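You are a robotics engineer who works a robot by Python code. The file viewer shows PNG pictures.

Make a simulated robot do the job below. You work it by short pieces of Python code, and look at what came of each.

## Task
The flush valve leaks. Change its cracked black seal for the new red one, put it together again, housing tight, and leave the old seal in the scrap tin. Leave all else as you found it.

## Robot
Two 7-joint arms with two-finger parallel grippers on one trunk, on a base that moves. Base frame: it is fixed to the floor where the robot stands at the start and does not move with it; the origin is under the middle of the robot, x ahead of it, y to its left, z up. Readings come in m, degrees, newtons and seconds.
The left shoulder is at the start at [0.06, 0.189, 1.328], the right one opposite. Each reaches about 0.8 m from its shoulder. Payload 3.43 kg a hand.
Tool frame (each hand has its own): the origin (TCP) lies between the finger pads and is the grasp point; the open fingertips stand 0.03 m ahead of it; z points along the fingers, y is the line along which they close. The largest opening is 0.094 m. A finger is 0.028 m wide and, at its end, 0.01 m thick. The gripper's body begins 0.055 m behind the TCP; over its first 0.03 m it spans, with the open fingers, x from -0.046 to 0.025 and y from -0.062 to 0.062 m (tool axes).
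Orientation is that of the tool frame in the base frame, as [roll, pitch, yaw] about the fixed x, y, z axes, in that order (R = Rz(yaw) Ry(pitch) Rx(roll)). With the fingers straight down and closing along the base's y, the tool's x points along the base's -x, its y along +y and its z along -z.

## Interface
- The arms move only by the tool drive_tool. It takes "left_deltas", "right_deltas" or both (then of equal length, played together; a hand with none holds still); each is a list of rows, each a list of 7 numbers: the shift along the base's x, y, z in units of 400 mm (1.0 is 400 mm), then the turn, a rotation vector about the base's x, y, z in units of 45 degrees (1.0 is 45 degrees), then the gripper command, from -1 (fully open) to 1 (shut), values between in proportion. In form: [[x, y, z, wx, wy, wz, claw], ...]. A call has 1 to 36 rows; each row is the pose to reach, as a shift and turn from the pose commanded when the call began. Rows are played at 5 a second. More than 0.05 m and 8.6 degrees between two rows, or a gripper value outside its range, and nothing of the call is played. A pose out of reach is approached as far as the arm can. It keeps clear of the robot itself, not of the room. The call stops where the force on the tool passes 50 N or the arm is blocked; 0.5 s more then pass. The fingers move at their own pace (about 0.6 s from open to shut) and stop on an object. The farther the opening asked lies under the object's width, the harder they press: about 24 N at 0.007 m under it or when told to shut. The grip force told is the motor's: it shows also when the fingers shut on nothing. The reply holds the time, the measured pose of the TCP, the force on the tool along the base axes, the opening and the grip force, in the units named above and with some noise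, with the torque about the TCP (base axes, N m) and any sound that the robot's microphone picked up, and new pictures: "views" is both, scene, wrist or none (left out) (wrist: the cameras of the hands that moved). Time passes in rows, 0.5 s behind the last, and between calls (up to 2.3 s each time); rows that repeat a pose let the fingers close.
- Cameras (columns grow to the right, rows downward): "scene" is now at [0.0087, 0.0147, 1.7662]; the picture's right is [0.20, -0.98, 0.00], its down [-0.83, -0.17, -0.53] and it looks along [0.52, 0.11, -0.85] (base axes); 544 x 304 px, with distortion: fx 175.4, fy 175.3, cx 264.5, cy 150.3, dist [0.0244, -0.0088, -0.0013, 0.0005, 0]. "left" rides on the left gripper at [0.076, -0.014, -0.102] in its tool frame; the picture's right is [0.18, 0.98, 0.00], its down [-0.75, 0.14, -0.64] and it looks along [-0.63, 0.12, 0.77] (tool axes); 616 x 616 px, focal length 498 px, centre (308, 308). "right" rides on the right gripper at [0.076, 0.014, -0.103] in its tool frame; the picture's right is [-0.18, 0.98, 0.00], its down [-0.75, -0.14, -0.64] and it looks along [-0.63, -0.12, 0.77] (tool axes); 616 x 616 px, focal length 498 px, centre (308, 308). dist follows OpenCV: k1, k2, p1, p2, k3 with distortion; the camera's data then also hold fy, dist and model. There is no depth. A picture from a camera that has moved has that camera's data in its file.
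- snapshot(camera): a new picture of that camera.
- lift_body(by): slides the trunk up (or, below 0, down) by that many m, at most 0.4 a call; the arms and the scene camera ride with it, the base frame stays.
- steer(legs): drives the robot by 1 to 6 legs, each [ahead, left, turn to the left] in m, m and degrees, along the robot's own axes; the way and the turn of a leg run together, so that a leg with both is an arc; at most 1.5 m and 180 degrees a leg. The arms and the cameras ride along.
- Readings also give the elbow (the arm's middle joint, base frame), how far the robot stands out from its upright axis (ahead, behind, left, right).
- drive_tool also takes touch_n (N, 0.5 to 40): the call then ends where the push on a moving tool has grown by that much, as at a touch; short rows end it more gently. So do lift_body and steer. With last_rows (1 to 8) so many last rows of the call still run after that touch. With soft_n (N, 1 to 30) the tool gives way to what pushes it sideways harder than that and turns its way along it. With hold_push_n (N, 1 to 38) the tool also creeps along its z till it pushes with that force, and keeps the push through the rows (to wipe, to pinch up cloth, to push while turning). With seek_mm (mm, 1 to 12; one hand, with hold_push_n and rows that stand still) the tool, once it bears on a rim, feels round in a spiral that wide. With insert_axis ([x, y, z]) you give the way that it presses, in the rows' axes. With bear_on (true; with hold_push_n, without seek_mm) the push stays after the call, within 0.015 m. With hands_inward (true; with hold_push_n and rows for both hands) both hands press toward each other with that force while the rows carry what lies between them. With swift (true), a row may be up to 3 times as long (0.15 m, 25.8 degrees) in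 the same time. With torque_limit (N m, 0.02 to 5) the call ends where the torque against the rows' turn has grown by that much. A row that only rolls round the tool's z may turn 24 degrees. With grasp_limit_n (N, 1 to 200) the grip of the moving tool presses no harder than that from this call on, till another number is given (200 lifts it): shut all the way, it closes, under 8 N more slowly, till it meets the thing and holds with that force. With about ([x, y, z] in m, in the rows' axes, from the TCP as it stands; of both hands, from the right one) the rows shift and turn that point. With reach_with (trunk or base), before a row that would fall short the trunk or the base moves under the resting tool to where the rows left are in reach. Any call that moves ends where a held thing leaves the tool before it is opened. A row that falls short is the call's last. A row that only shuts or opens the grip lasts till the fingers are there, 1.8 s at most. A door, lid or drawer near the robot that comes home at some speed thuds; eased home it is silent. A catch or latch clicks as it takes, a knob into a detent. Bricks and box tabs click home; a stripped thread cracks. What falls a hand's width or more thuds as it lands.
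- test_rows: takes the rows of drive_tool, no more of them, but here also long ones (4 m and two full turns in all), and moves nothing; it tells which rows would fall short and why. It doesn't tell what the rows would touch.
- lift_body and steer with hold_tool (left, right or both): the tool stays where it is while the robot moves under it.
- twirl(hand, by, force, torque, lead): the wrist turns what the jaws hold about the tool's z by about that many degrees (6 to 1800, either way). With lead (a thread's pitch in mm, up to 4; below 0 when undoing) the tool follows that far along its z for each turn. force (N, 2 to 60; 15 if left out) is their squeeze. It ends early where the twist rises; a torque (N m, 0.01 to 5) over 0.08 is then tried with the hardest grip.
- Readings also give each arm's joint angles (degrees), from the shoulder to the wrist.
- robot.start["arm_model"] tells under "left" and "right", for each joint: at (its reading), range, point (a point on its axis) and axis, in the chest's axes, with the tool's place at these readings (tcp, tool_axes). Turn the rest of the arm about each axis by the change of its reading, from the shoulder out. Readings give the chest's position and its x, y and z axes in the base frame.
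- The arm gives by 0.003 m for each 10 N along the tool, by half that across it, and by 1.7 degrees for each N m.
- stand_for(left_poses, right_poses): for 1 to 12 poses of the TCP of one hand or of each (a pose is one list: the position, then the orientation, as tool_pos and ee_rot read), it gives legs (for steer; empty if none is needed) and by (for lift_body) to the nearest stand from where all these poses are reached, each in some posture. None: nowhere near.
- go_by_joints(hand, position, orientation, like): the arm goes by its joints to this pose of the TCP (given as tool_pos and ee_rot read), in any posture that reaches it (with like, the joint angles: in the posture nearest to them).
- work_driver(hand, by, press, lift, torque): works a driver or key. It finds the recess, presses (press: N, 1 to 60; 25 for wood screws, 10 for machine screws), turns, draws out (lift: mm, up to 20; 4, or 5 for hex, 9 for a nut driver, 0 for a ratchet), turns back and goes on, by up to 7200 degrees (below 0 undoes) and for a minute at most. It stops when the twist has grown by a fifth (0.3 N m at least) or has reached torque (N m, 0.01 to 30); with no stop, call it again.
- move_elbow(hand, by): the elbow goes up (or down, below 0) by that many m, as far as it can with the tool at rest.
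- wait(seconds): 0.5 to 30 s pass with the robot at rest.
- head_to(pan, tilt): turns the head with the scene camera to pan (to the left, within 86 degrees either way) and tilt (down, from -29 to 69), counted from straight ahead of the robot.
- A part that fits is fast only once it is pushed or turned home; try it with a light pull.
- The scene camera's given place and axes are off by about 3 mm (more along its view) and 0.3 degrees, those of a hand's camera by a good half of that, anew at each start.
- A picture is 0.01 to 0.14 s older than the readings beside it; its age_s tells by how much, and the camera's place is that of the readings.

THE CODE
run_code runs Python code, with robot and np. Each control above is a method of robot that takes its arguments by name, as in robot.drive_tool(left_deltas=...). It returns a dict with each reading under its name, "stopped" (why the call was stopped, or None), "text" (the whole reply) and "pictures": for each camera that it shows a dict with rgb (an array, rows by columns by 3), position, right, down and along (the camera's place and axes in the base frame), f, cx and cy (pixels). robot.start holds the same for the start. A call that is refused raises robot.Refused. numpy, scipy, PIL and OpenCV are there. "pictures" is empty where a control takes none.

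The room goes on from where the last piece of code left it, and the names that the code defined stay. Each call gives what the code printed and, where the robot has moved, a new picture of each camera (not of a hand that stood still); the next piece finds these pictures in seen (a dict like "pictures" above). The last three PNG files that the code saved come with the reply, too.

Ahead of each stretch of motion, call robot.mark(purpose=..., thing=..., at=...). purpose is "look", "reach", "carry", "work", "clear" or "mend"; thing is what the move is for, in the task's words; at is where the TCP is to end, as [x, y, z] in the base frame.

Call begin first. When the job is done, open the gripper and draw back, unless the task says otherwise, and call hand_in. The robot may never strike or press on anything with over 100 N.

Request:
begin()

```text
The code runs in /workdir/runs/start0.
time: 0.0
left_tool_pos: [0.3421, 0.2325, 1.2781]
left_ee_rot: [-179.9, -0.1, -180.0]
left_wrist_force: [-0.1, -0.7, -0.2]
left_ft_torque: [0.0, 0.0, 0.02]
left_finger_gap: 0.0938
left_grip_force: 0.0
left_joint angles: [8.7, 3.4, 3.0, 125.9, 0.0, 47.8, -8.7]
left_elbow: [0.1201, 0.1999, 1.6413]
right_tool_pos: [0.3392, -0.0855, 1.2858]
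right_ee_rot: [179.9, 0.0, 180.0]
right_wrist_force: [-0.3, 0.6, 0.2]
right_ft_torque: [0.01, -0.03, -0.02]
right_finger_gap: 0.0941
right_grip_force: 0.0
right_joint angles: [-20.3, 2.8, 6.3, 120.9, 0.0, 50.1, 20.3]
right_elbow: [0.1202, -0.1662, 1.6367]
trunk travel left (down, up): [-0.9, 0.09]
robot x, y, heading: [-0.001, -0.0003, 0.0]
stands out: [0.39, 0.23, 0.294, 0.273]
chest position: [0.0014, -0.0002, 1.3279]
chest axes: [[1.0, 0.0, -0.0008], [0.0, 1.0, -0.0003], [0.0008, 0.0003, 1.0]]
head pan, tilt: [11.8, 58.1]
at 0 s; pictures: scene, right, left
```

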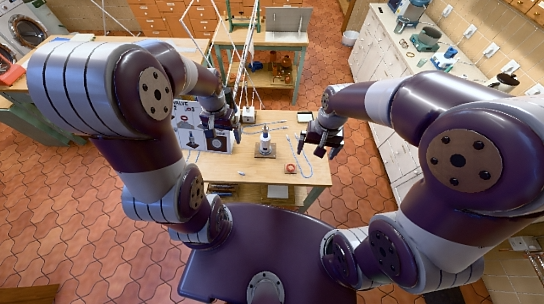

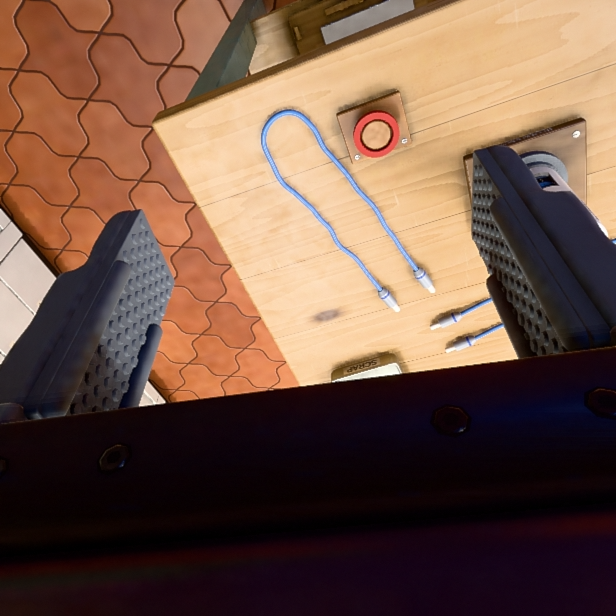

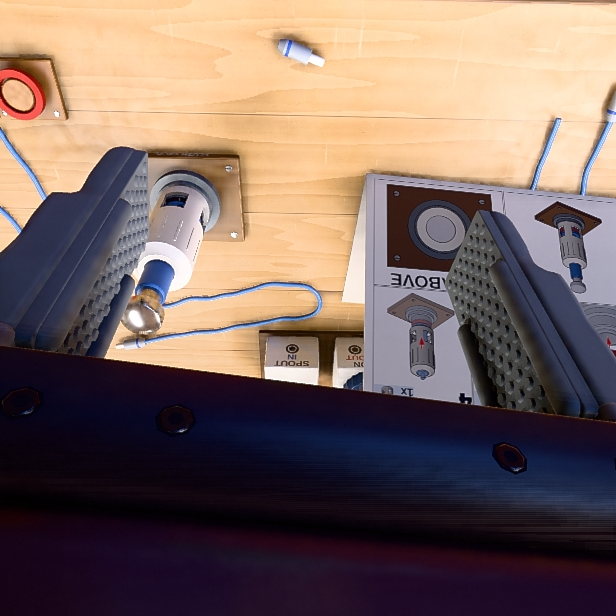

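```python
from PIL import Image
import cv2, json
print(robot.start.keys())
P=robot.start['pictures']
for k,v in P.items():
    print(k,{a:(b if a!='rgb' else b.shape) for a,b in v.items()})
def save(p,name,box=None,s=3):
    im=Image.fromarray(p['rgb'] if isinstance(p,dict) else p)
    if box: im=im.crop(box)
    im=im.resize((int(im.width*s),int(im.height*s)),Image.LANCZOS); im.save(name)
save(P['scene'],'s.png',(150,70,370,230),6)
save(P['left'],'l.png',(330,150,616,430),4)
print(robot.start['arm_model'])
```

```text
dict_keys(['stopped', 'text', 'time', 'left_tool_pos', 'left_ee_rot', 'left_wrist_force', 'left_ft_torque', 'left_finger_gap', 'left_grip_force', 'left_joint angles', 'left_elbow', 'right_tool_pos', 'right_ee_rot', 'right_wrist_force', 'right_ft_torque', 'right_finger_gap', 'right_grip_force', 'right_joint angles', 'right_elbow', 'trunk travel left (down, up)', 'robot x, y, heading', 'stands out', 'chest position', 'chest axes', 'head pan, tilt', 'pictures', 'arm_model'])
scene {'position': array([0.0087, 0.0147, 1.7662]), 'right': array([ 2.048e-01, -9.788e-01,  2.000e-04]), 'down': array([-0.8318, -0.1742, -0.5271]), 'along': array([ 0.5159,  0.1078, -0.8498]), 'f': 175.4, 'cx': 264.5, 'cy': 150.3, 'fy': 175.3, 'dist': array([ 0.0244, -0.0088, -0.0013,  0.0005,  0.    ]), 'model': 'radial', 'age_s': 0.037, 'rgb': (304, 544, 3)}
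right {'position': array([ 0.2642, -0.0729,  1.3882]), 'right': array([0.1851, 0.9827, 0.0019]), 'down': array([ 0.7549, -0.1434,  0.64  ]), 'along': array([ 0.6291, -0.117 , -0.7685]), 'f': 498.3, 'cx': 308.0, 'cy': 308.0, 'age_s': 0.025, 'rgb': (616, 616, 3)}
left {'position': array([0.2663, 0.2171, 1.381 ]), 'right': array([-1.831e-01,  9.831e-01,  1.000e-04]), 'down': array([0.7554, 0.1407, 0.64  ]), 'along': array([ 0.6292,  0.1173, -0.7684]), 'f': 498.3, 'cx': 308.0, 'cy': 308.0, 'age_s': 0.033, 'rgb': (616, 616, 3)}
{'left': {'at': [8.66, 3.37, 2.98, 125.88, -0.01, 47.77, -8.65], 'range': [[-129.0, 129.0], [-18.0, 155.0], [-26.0, 95.0], [2.0, 147.0], [-164.0, 164.0], [-115.0, 55.0], [-172.0, 172.0]], 'point': [[0.059, 0.1884, -0.0995], [0.0589, 0.1884, 0.0005], [0.068, 0.1897, 0.159], [0.1194, 0.1975, 0.313], [0.2058, 0.2107, 0.2806], [0.3405, 0.2312, 0.1571], [0.3406, 0.2313, 0.0871]], 'axis': [[-0.0008, -0.0003, 1.0], [-0.1505, 0.9886, 0.0002], [-0.1505, 0.9886, 0.0002], [-0.1505, 0.9886, 0.0002], [-0.7325, -0.1117, 0.6715], [-0.1505, 0.9886, 0.0003], [-0.0007, -0.0004, 1.0]], 'slides': [False, False, False, False, False, False, False], 'tcp': [0.3407, 0.2313, -0.0479], 'tool_axes': [[-1.0, 0.0, -0.0007], [0.0, 1.0, 0.0004], [0.0007, 0.0004, -1.0]]}, 'right': {'at': [-20.25, 2.79, 6.27, 120.85, 0.0, 50.08, 20.25], 'range': [[-129.0, 129.0], [-18.0, 155.0], [-26.0, 95.0], [2.0, 147.0], [-164.0, 164.0], [-115.0, 55.0], [-172.0, 172.0]], 'point': [[0.059, -0.1892, -0.0996], [0.0589, -0.1893, 0.0004], [0.0661, -0.1867, 0.159], [0.1215, -0.1662, 0.3103], [0.2047, -0.1355, 0.2815], [0.3372, -0.0866, 0.1636], [0.3372, -0.0866, 0.0936]], 'axis': [[0.0008, 0.0003, -1.0], [-0.3462, 0.9382, 0.0], [-0.3462, 0.9382, 0.0], [-0.3462, 0.9382, 0.0], [0.7201, 0.2658, -0.6409], [-0.3462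, 0.9382, 0.0], [0.001, 0.0004, -1.0]], 'slides': [False, False, False, False, False, False, False], 'tcp': [0.3374, -0.0865, -0.0414], 'tool_axes': [[-1.0, 0.0, -0.001], [0.0, 1.0, 0.0004], [0.001, 0.0004, -1.0]]}}
at 0 s; pictures: s.png, l.png
```

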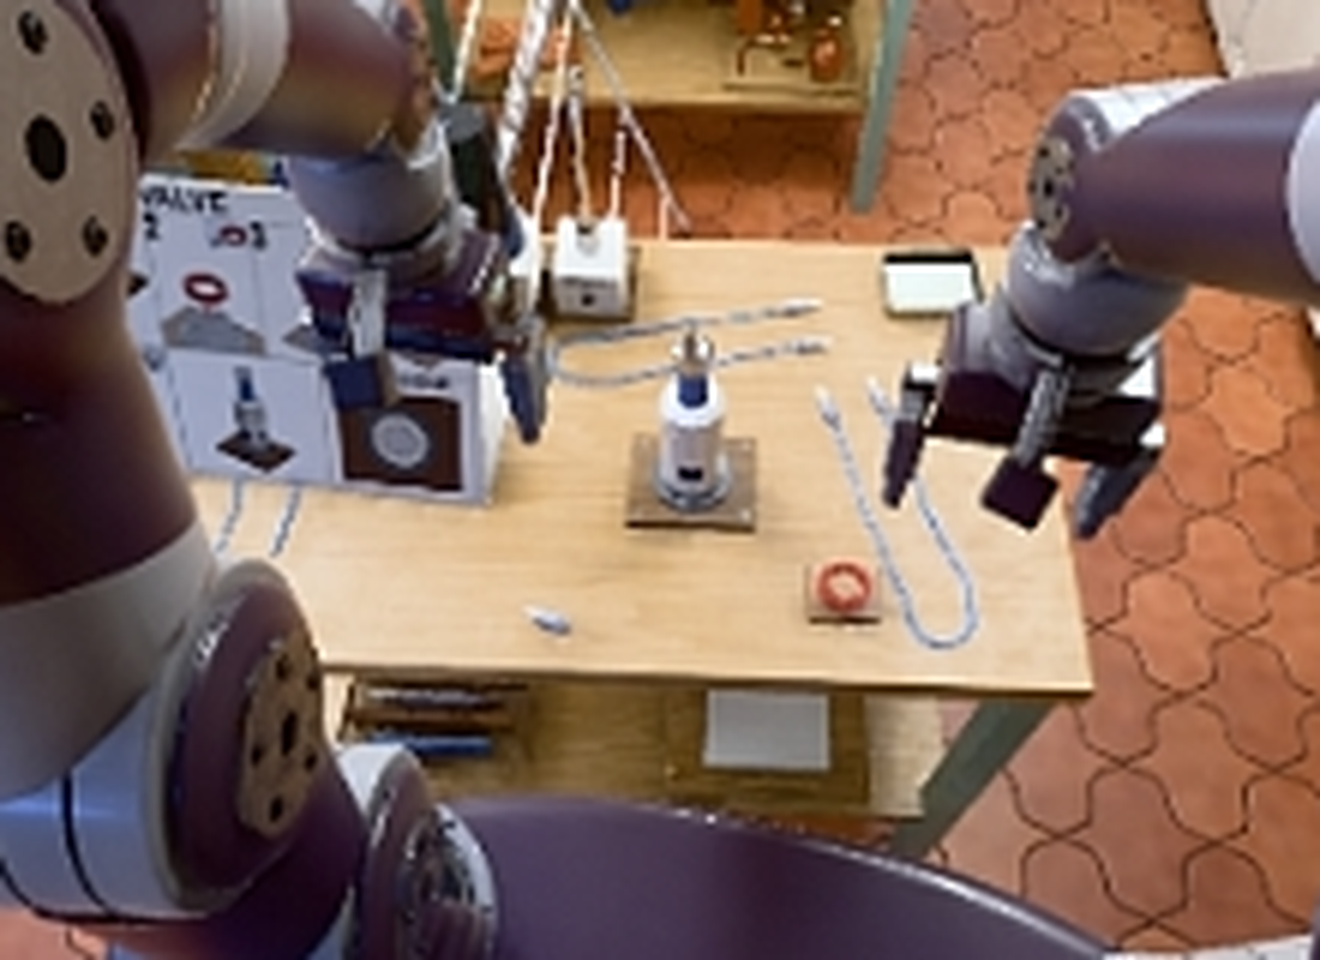

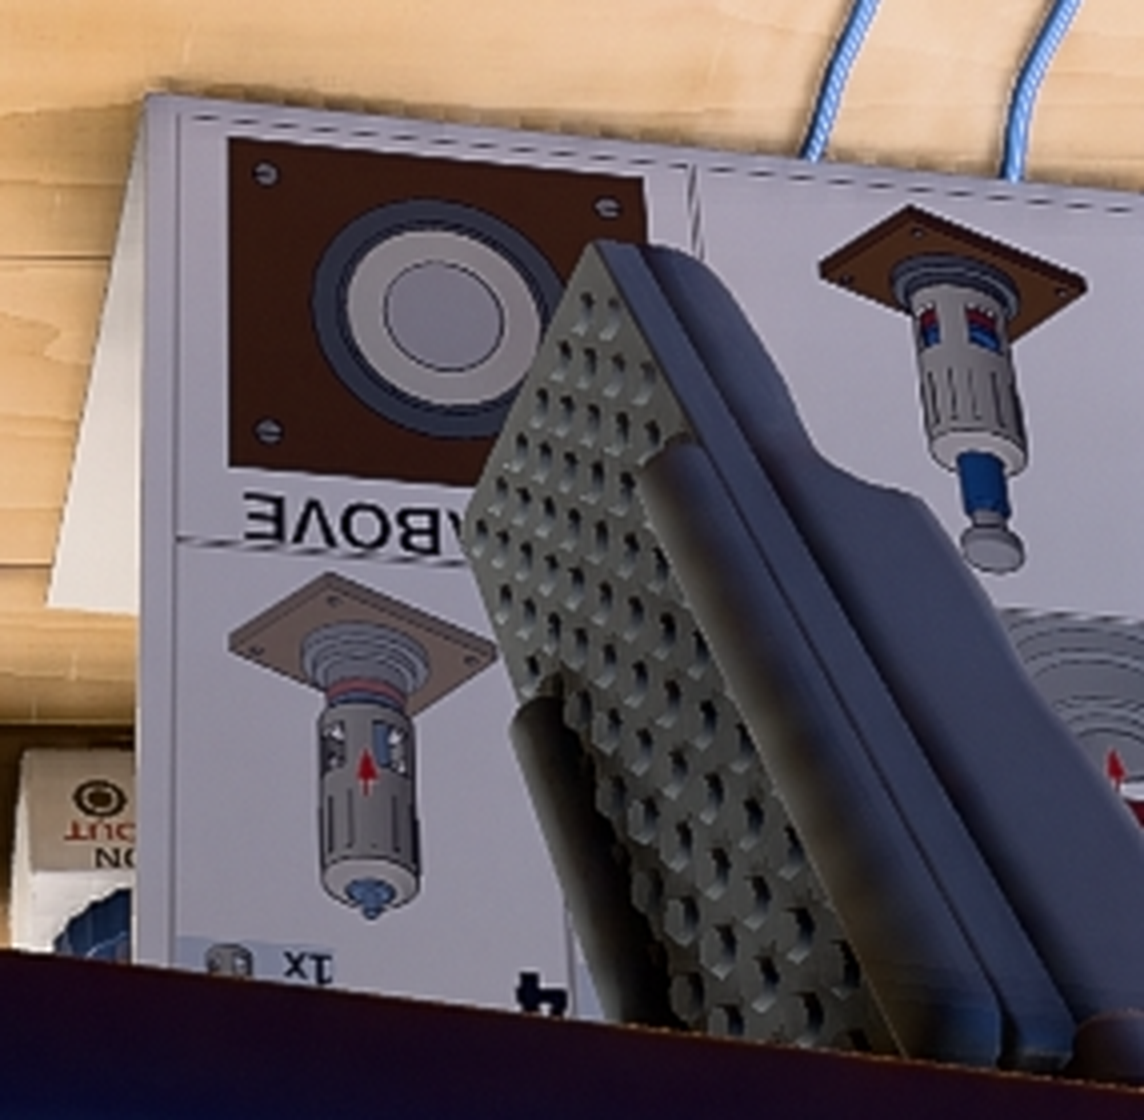

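```python
def ray(p,u,v):
    if 'dist' in p and p.get('dist') is not None:
        K=np.array([[p['f'],0,p['cx']],[0,p.get('fy',p['f']),p['cy']],[0,0,1]])
        x,y=cv2.undistortPoints(np.array([[[u,v]]],float),K,np.array(p['dist']))[0,0]
    else:
        x=(u-p['cx'])/p['f'];y=(v-p['cy'])/p['f']
    d=np.array(p['along'])+x*np.array(p['right'])+y*np.array(p['down'])
    return np.array(p['position']),d/np.linalg.norm(d)
def onz(p,u,v,z):
    o,d=ray(p,u,v);return o+d*(z-o[2])/d[2]
def tri(*obs):
    A=np.zeros((3,3));b=np.zeros(3)
    rs=[ray(*o) for o in obs]
    for o,d in rs:
        M=np.eye(3)-np.outer(d,d);A+=M;b+=M@o
    X=np.linalg.solve(A,b)
    return X,[round(float(np.linalg.norm(np.cross(X-o,d))),4) for o,d in rs]
def proj(p,X):
    X=np.array(X,float)-p['position']
    x=X@p['right']/(X@p['along']);y=X@p['down']/(X@p['along'])
    if p.get('dist') is not None:
        k1,k2,p1,p2,k3=p['dist'];r=x*x+y*y
        g=1+k1*r+k2*r*r+k3*r**3
        x,y=x*g+2*p1*x*y+p2*(r+2*x*x),y*g+p1*(r+2*y*y)+2*p2*x*y
    return np.array([p['cx']+p['f']*x,p['cy']+p.get('fy',p['f'])*y])
np.set_printoptions(precision=4,suppress=True)
save(P['left'],'l.png',(0,30,270,360),4)
save(P['right'],'r.png',(310,70,616,400),4)
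```

```text
at 0 s; pictures: l.png, r.png
```

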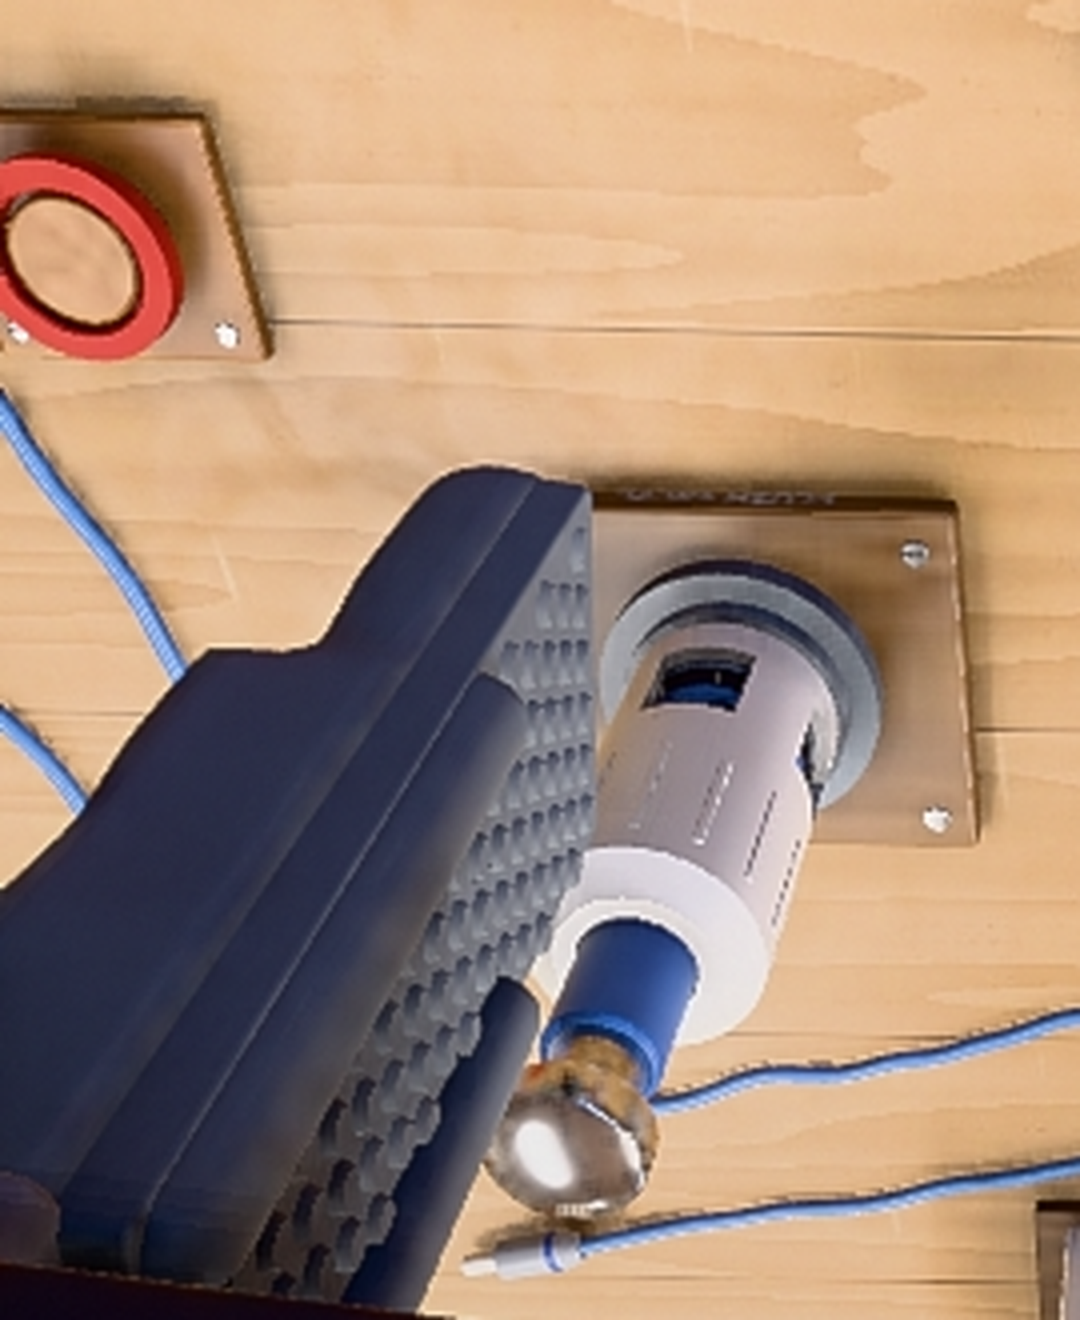

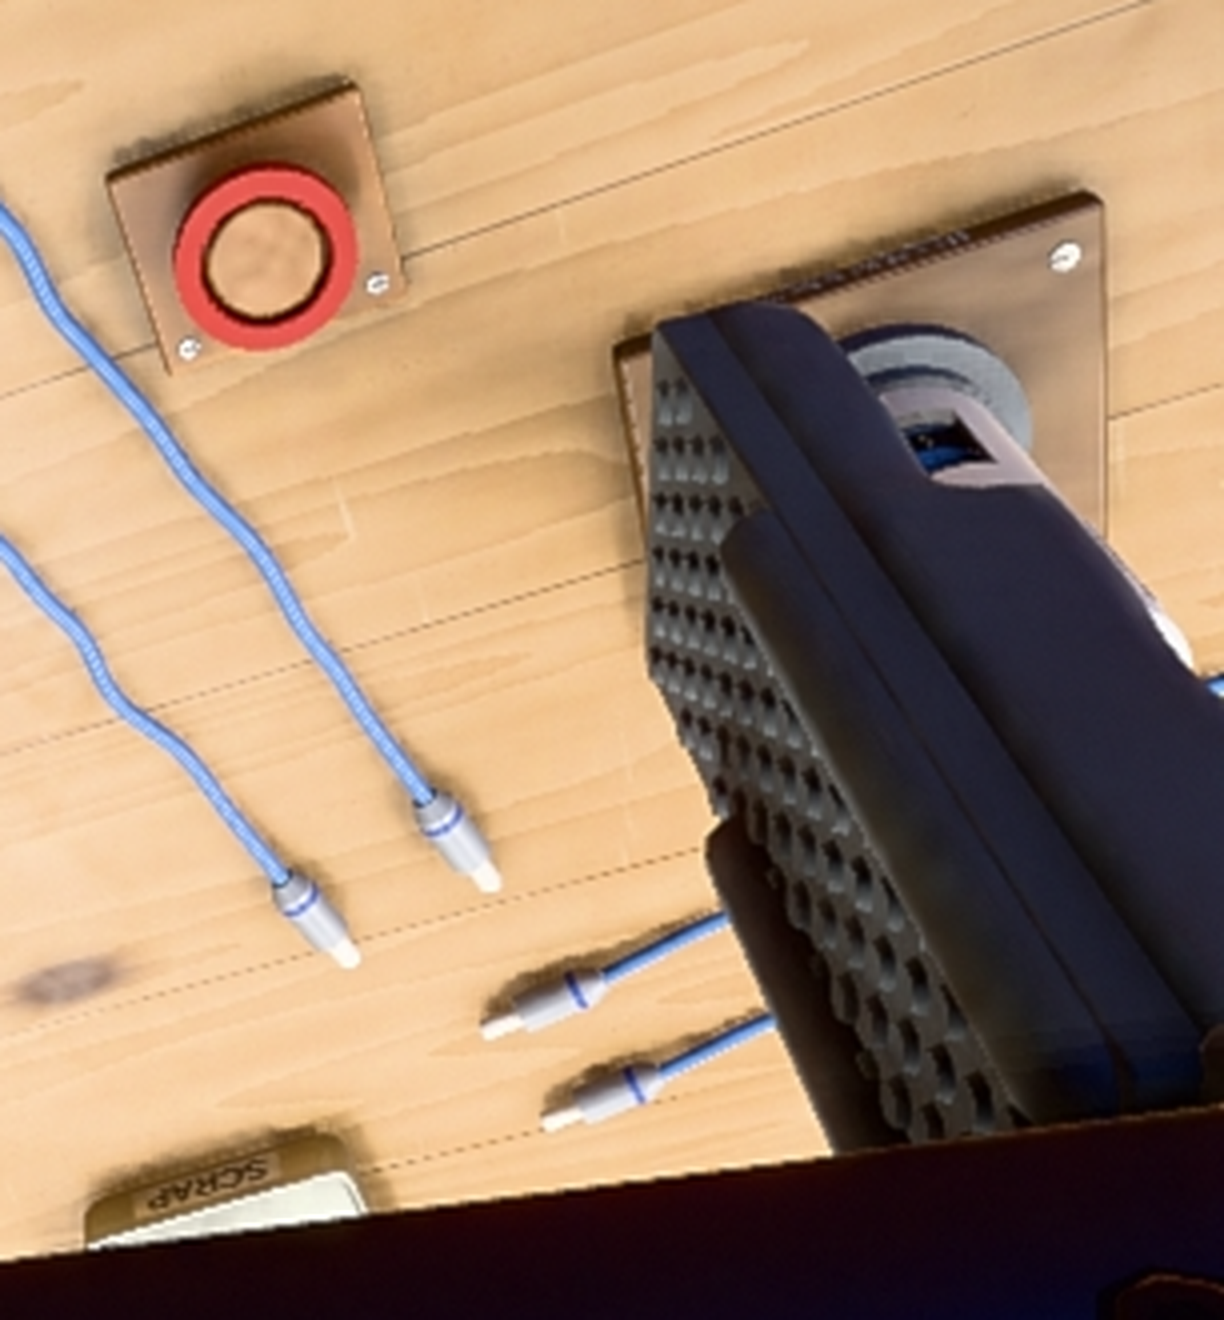

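```python
L,R,S=P['left'],P['right'],P['scene']
print(tri((L,56.75,113.75),(R,404.25,140.75)))
print(tri((L,4.25,113),(R,357.5,157)))
print(tri((L,228.5,168.25),(R,576.25,134.25)))
print(tri((L,116.25,346.75),(R,446.25,350.5)))
print('red',tri((L,18,94.5),(R,376.5,135),(S,150+843/6,70+587/6)))
print('knob',tri((L,142.5,315),(S,150+692/6,70+348/6)))
print('hs top',tri((L,160,268),(S,150+692/6,70+400/6)))
```

```text
(array([ 0.4876, -0.0072,  0.8541]), [0.0002, 0.0002])
(array([ 0.4957, -0.0596,  0.8561]), [0.0, 0.0])
(array([0.5123, 0.1736, 0.8595]), [0.0003, 0.0003])
(array([0.8208, 0.0342, 0.8554]), [0.0002, 0.0002])
red (array([ 0.4708, -0.0383,  0.8653]), [0.0008, 0.0013, 0.0015])
knob (array([0.572 , 0.1279, 1.0536]), [0.0028, 0.0028])
hs top (array([0.5688, 0.1272, 0.985 ]), [0.0013, 0.0013])
at 0 s; pictures: none, as the robot has not moved
```

```python
zb=0.848
print('card BR',onz(L,367,174,zb), 'card bottom further',onz(L,616,197,zb), 'back corner',onz(L,343,301,zb))
print('scene card BR',onz(S,150+490/6,70+503/6,zb), onz(S,150+190/6,70+475/6,zb))
print('tin',onz(S,150+930/6,70+285/6,zb+0.02), onz(R,367,365,zb+0.02))
for uv in [(1090,690),(320,660),(880,240)]: print('table',onz(S,150+uv[0]/6,70+uv[1]/6,zb))
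r=robot.snapshot(camera='scene'); print(r.keys())
save(r['pictures']['scene'],'s.png',(150,85,250,165),12)
```

```text
card BR [0.4955 0.3281 0.848 ] card bottom further [0.4698 0.623  0.848 ] back corner [0.6816 0.3435 0.848 ]
scene card BR [0.5004 0.3214 0.848 ] [0.4693 0.6319 0.848 ]
tin [ 0.8671 -0.087   0.868 ] [ 0.8161 -0.0857  0.868 ]
table [ 0.4225 -0.2739  0.848 ]
table [0.3059 0.4242 0.848 ]
table [ 0.9457 -0.0247  0.848 ]
dict_keys(['stopped', 'text', 'taken', 'pictures'])
at 0 s; pictures: s.png
```

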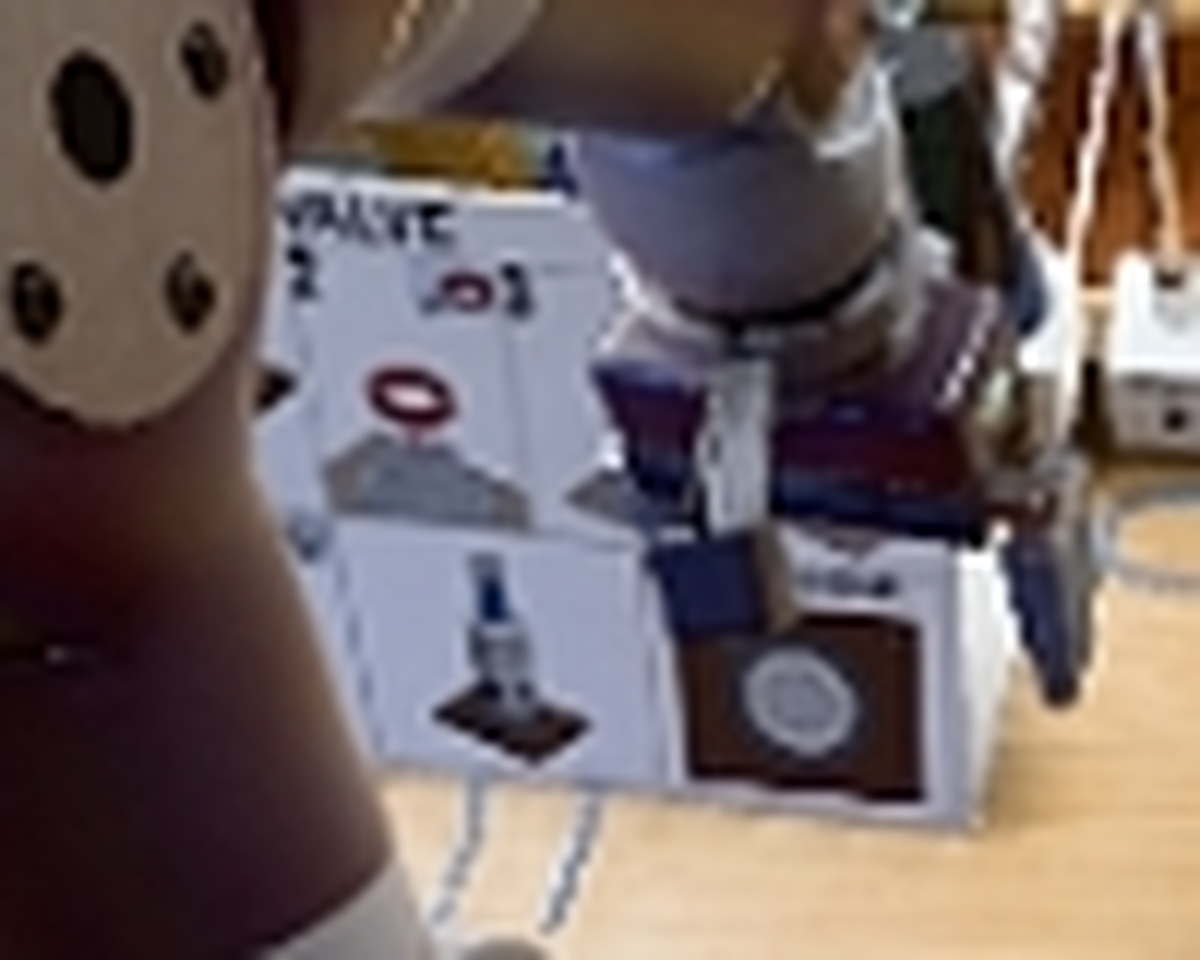

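```python
from scipy.spatial.transform import Rotation as Rot, Slerp
ST={'last':robot.start}
G={'left':-1.0,'right':-1.0}
def upd(r):
    if 'left_tool_pos' in r: ST['last']=r
    return r
def pose(h):
    r=ST['last'];return np.array(r[h+'_tool_pos']),Rot.from_euler('xyz',r[h+'_ee_rot'],degrees=True)
def down(yaw=0,pitch=0):
    # fingers down, closing along y at yaw 0; pitch>0 tips the fingers forward
    return Rot.from_euler('z',yaw,degrees=True)*Rot.from_euler('y',-pitch,degrees=True)*Rot.from_euler('xyz',[180,0,180],degrees=True)
def gcmd(w): return float(np.clip(1-2*w/0.094,-1,1))
def path(h,wps,step=0.035,astep=7.5,n=None,ease=True,start=None):
    """wps: list of (pos,Rot or None,grip or None); returns rows"""
    p0,R0=start if start else pose(h)
    ps=[p0];Rs=[R0];gs=[G[h]]
    for w in wps:
        w=list(w)+[None]*(3-len(w))
        ps.append(np.array(w[0],float) if w[0] is not None else ps[-1]);Rs.append(w[1] if w[1] is not None else Rs[-1]);gs.append(w[2] if w[2] is not None else gs[-1])
    c=[max(np.linalg.norm(ps[i+1]-ps[i])/step,np.degrees((Rs[i+1]*Rs[i].inv()).magnitude())/astep,1e-3) for i in range(len(wps))]
    T=np.r_[0,np.cumsum(c)]
    N=n or max(1,int(np.ceil(T[-1]*(1.15 if ease else 1))))
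    u=np.arange(1,N+1)/N
    if ease and N>3:
        a=0.12;v=1/(1-a)
        u=np.where(u<a,v*u*u/(2*a),np.where(u>1-a,1-v*(1-u)**2/(2*a),v*(u-a/2)))
    t=np.clip(u*T[-1],0,T[-1]);sl=Slerp(T,Rot.concatenate(Rs))
    rows=[]
    for ti in t:
        p=np.array([np.interp(ti,T,[q[k] for q in ps]) for k in range(3)])
        rv=(sl(ti)*R0.inv()).as_rotvec(degrees=True)
        rows.append([*((p-p0)/0.4),*(rv/45),float(np.interp(ti,T,gs))])
    return [[float(x) for x in r_] for r_ in rows]
def brief(r):
    print('t',r.get('time'),'stopped:',r.get('stopped'))
    for h in('left','right'):
        if h+'_tool_pos' in r: print(' ',h,r[h+'_tool_pos'],r[h+'_ee_rot'],'F',r[h+'_wrist_force'],'T',r[h+'_ft_torque'],'gap',r[h+'_finger_gap'],'gf',r[h+'_grip_force'],'q',r[h+'_joint angles'])
    skip=('time','left_','right_','trunk','robot x','stands','chest','head pan')
    for l in r['text'].split('\n'):
        if not l.startswith(skip): print('  >',l)
def drive(left=None,right=None,**kw):
    a={}
    if left is not None and right is not None:
        n=max(len(left),len(right));left=left+[left[-1]]*(n-len(left));right=right+[right[-1]]*(n-len(right))
    if left is not None: a['left_deltas']=left
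    if right is not None: a['right_deltas']=right
    r=robot.drive_tool(**a,**kw);upd(r)
    if left is not None: G['left']=left[-1][6]
    if right is not None: G['right']=right[-1][6]
    brief(r);return r
CAM={}
for h in('left','right'):
    p,Rr=pose(h);c=P[h]
    CAM[h]=dict(pos=Rr.inv().apply(c['position']-p),**{k:Rr.inv().apply(c[k]) for k in('right','down','along')})
def vcam(h,p,Rr):
    c=CAM[h];return dict(position=np.array(p)+Rr.apply(c['pos']),f=498.3,cx=308,cy=308,**{k:Rr.apply(c[k]) for k in('right','down','along')})
corn=[(0.497,0.328,0.848),(0.445,0.92,0.848),(0.585,0.335,1.19),(0.535,0.93,1.19)]
for pos,yaw,pit in [((0.30,0.36,1.30),30,35),((0.28,0.40,1.28),25,40),((0.30,0.42,1.30),20,38)]:
    c=vcam('left',pos,down(yaw,pit));print(c['position'],[proj(c,x).round() for x in corn])
rows=path('left',[((0.28,0.40,1.28),down(25,40))])
print(len(rows));print(robot.test_rows(left_deltas=rows)['text'])
```

```text
[0.2029 0.2859 1.3406] [array([ 179., -238.]), array([593., 104.]), array([ 55., 203.]), array([538., 355.])]
[0.174  0.3334 1.3099] [array([ 129., -292.]), array([627.,  56.]), array([ 25., 200.]), array([555., 334.])]
[0.1896 0.3632 1.3342] [array([ 138., -300.]), array([673.,  26.]), array([ 39., 184.]), array([606., 326.])]
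8
every row is in reach
at 0 s; pictures: scene
```

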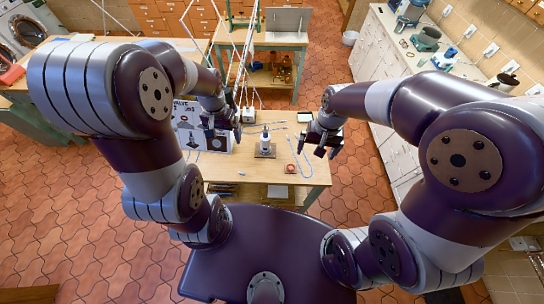

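```python
mask=np.zeros((616,616),np.uint8)
cv2.fillPoly(mask,[np.array([(0,255),(50,195),(80,190),(110,146),(150,150),(150,250),(105,357),(510,410),(470,400),(447,280),(478,210),(505,213),(535,265),(560,275),(616,360),(616,616),(0,616)])],1)
maskL=mask
c0,c1,c2,c3=[np.array(x) for x in corn]
def cardpt(a,b): return (c0*(1-a)+c1*a)*(1-b)+(c2*(1-a)+c3*a)*b
pts=[];w=[]
for i in range(4):
    for j in range(2):
        for da in(0.25,0.5,0.75):
            for db in(0.15,0.5,0.85):
                pts.append(cardpt((i+da)/4,(j+db)/2*0.9)); w.append(0.05 if (j==0 and i<2) else (0.6 if i==0 else 1))
pts=np.array(pts);w=np.array(w)
best=[]
for x in(0.26,0.30,0.34):
  for y in(0.3,0.38,0.46,0.54):
    for z in(1.22,1.28,1.34):
      for yaw in range(0,50,5):
        for pit in range(10,60,5):
            c=vcam('left',(x,y,z),down(yaw,pit));X=pts-c['position']
            u=308+498*(X@c['right'])/(X@c['along']);v=308+498*(X@c['down'])/(X@c['along'])
            ok=(u>0)&(u<615)&(v>0)&(v<615);vis=ok.copy();vis[ok]=maskL[v[ok].astype(int),u[ok].astype(int)]==0
            best.append((round((vis*w).sum()/w.sum(),3),x,y,z,yaw,pit))
best.sort(reverse=True);print(best[:25])
```

```text
[(np.float64(0.992), 0.3, 0.3, 1.34, 45, 30), (np.float64(0.99), 0.26, 0.3, 1.34, 40, 35), (np.float64(0.984), 0.3, 0.3, 1.34, 45, 25), (np.float64(0.983), 0.26, 0.3, 1.28, 45, 35), (np.float64(0.982), 0.3, 0.38, 1.34, 45, 20), (np.float64(0.982), 0.26, 0.38, 1.34, 40, 25), (np.float64(0.982), 0.26, 0.3, 1.34, 45, 30), (np.float64(0.981), 0.34, 0.38, 1.34, 45, 20), (np.float64(0.981), 0.34, 0.38, 1.28, 45, 25), (np.float64(0.98), 0.3, 0.46, 1.34, 35, 20), (np.float64(0.98), 0.3, 0.38, 1.34, 40, 25), (np.float64(0.98), 0.26, 0.3, 1.22, 45, 45), (np.float64(0.979), 0.26, 0.38, 1.28, 40, 35), (np.float64(0.979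), 0.26, 0.3, 1.34, 45, 35), (np.float64(0.979), 0.26, 0.3, 1.28, 45, 40), (np.float64(0.976), 0.3, 0.3, 1.34, 45, 35), (np.float64(0.976), 0.3, 0.3, 1.34, 45, 20), (np.float64(0.973), 0.3, 0.38, 1.34, 40, 20), (np.float64(0.973), 0.3, 0.3, 1.28, 45, 30), (np.float64(0.972), 0.3, 0.46, 1.34, 35, 15), (np.float64(0.97), 0.26, 0.38, 1.34, 45, 25), (np.float64(0.969), 0.34, 0.46, 1.34, 40, 15), (np.float64(0.969), 0.3, 0.3, 1.28, 45, 35), (np.float64(0.968), 0.3, 0.38, 1.34, 45, 25), (np.float64(0.967), 0.26, 0.38, 1.34, 40, 30)]
at 0 s; pictures: none, as the robot has not moved
```

```python
rows=path('left',[((0.33,0.36,1.30),down(45,24))])
print(robot.test_rows(left_deltas=rows)['text'])
robot.mark(purpose='look',thing='flush valve instruction card',at=[0.33,0.36,1.30])
r=drive(left=rows,views='both')
C1=r['pictures']['left'];S1=r['pictures']['scene']
save(C1['rgb'][::-1,::-1].copy(),'l.png',(0,200,616,616),2.6)
```

```text
every row is in reach
t 2.6 stopped: None
  left [0.3291, 0.3587, 1.3001] [-179.9, 24.1, -135.0] F [-0.3, 0.1, -0.7] T [0.0, 0.01, -0.03] gap 0.0938 gf 0.0 q [27.9, -6.9, 6.2, 133.1, -16.0, 25.3, 30.3]
  right [0.339, -0.085, 1.2863] [179.9, -0.1, 180.0] F [0.1, 0.8, -0.2] T [-0.02, -0.02, 0.02] gap 0.0941 gf 0.0 q [-20.3, 2.8, 6.2, 120.8, 0.0, 50.2, 20.3]
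  > left joints allow a turn about the tool's z of: [200.0, -140.0]
at 3 s; pictures: scene, left, l.png
```

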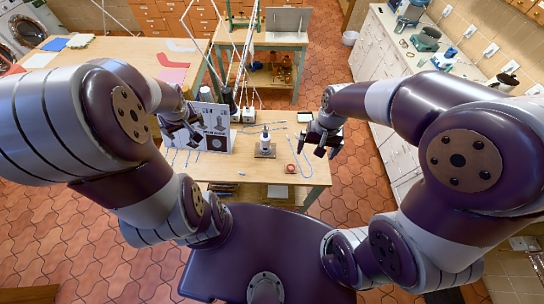

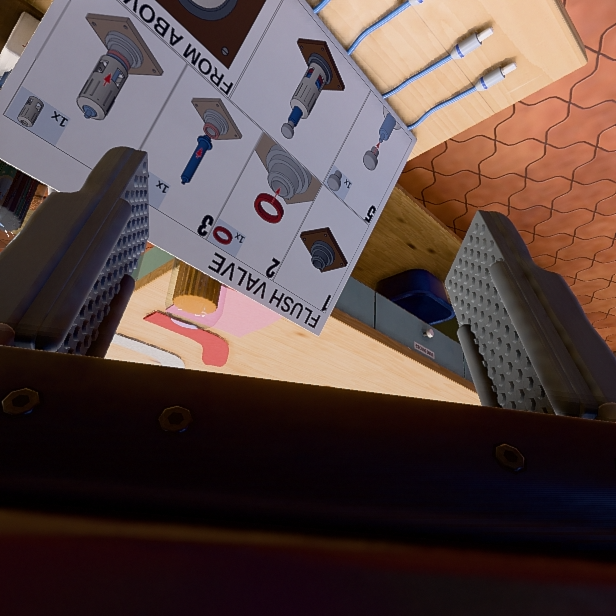

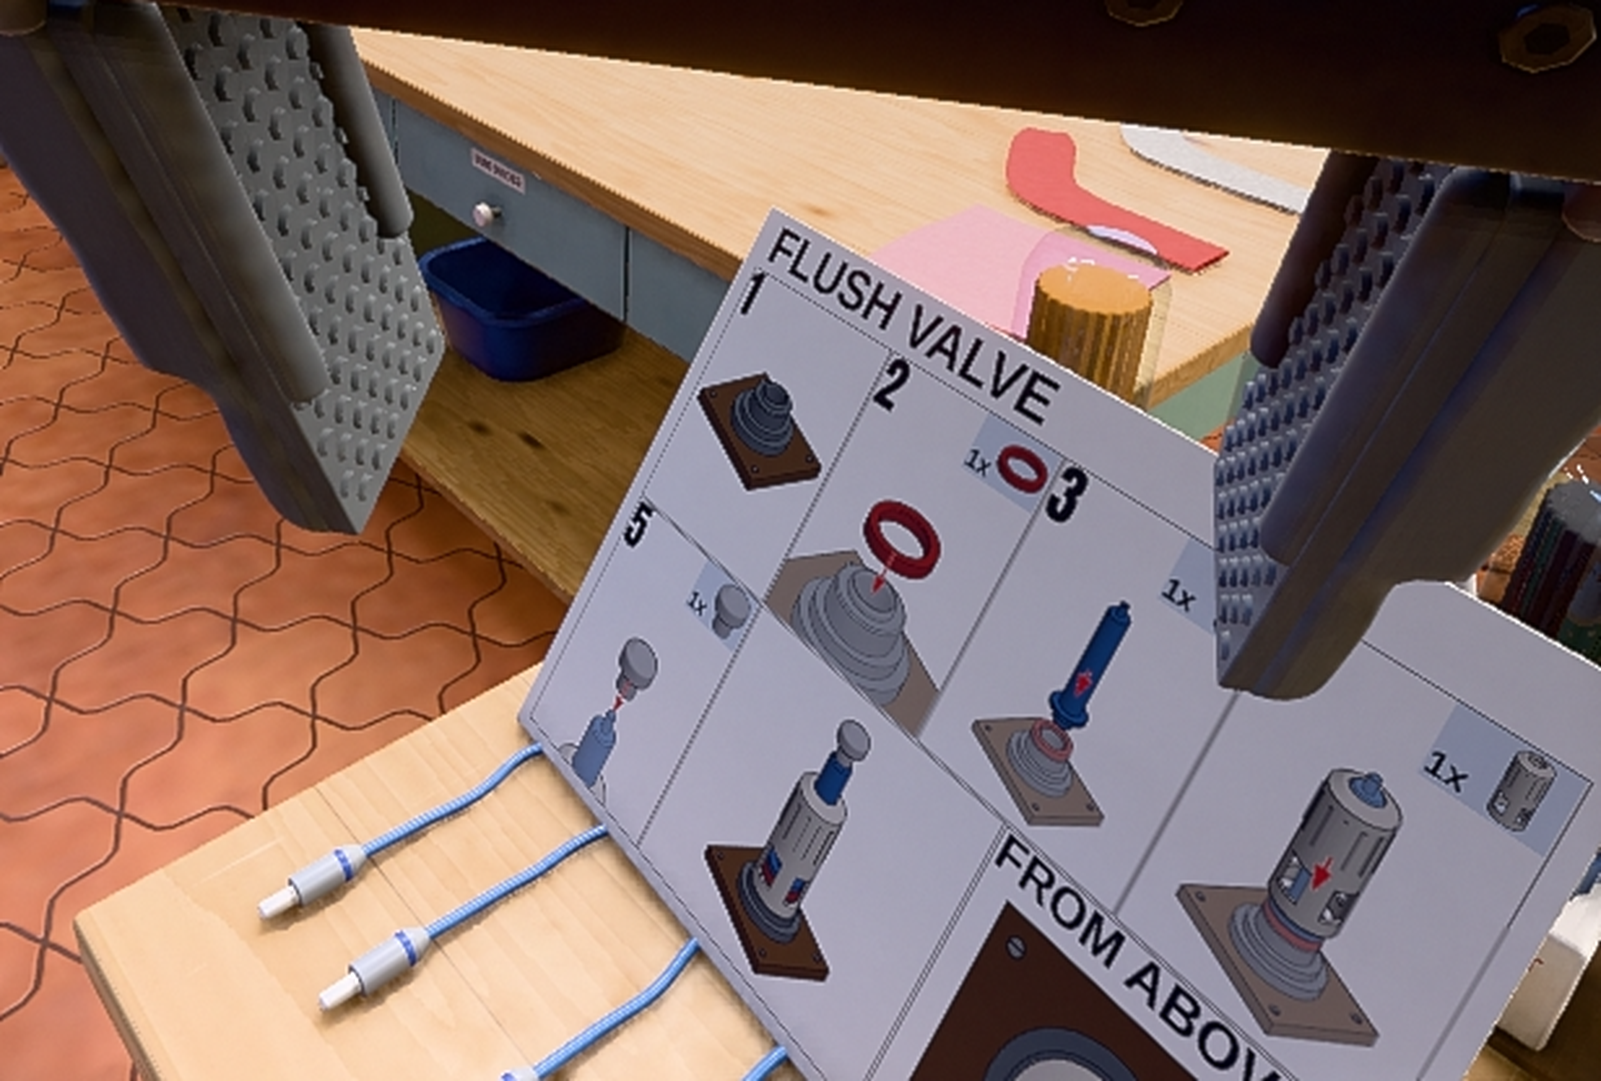

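```python
def avg(cam,n=5):
    ps=[robot.snapshot(camera=cam)['pictures'][cam] for _ in range(n)]
    p=dict(ps[-1]);p['rgb']=np.mean([q['rgb'].astype(float) for q in ps],0).round().astype(np.uint8)
    for k in('position','right','down','along'): p[k]=np.mean([q[k] for q in ps],0)
    return p
C1=avg('left',6)
im=Image.fromarray(C1['rgb'])
def panel(cx,cy,half=62,rot=180+28,s=7):
    M=cv2.getRotationMatrix2D((cx,cy),rot,s);M[:,2]+=np.array([half*s-cx,half*s-cy])
    return cv2.warpAffine(C1['rgb'],M,(2*half*s,2*half*s),flags=cv2.INTER_CUBIC)
Image.fromarray(np.hstack([panel(322,250,40,s=11),panel(280,185,55,s=8)])).save('a.png')
Image.fromarray(np.hstack([panel(205,140,55,s=8),panel(375,140,40,s=11)])).save('b.png')
Image.fromarray(np.hstack([panel(115,68,63,s=7)[:880,:880],panel(310,90,55,s=8)])).save('c.png')
```

```text
at 3 s; pictures: a.png, b.png, c.png
```

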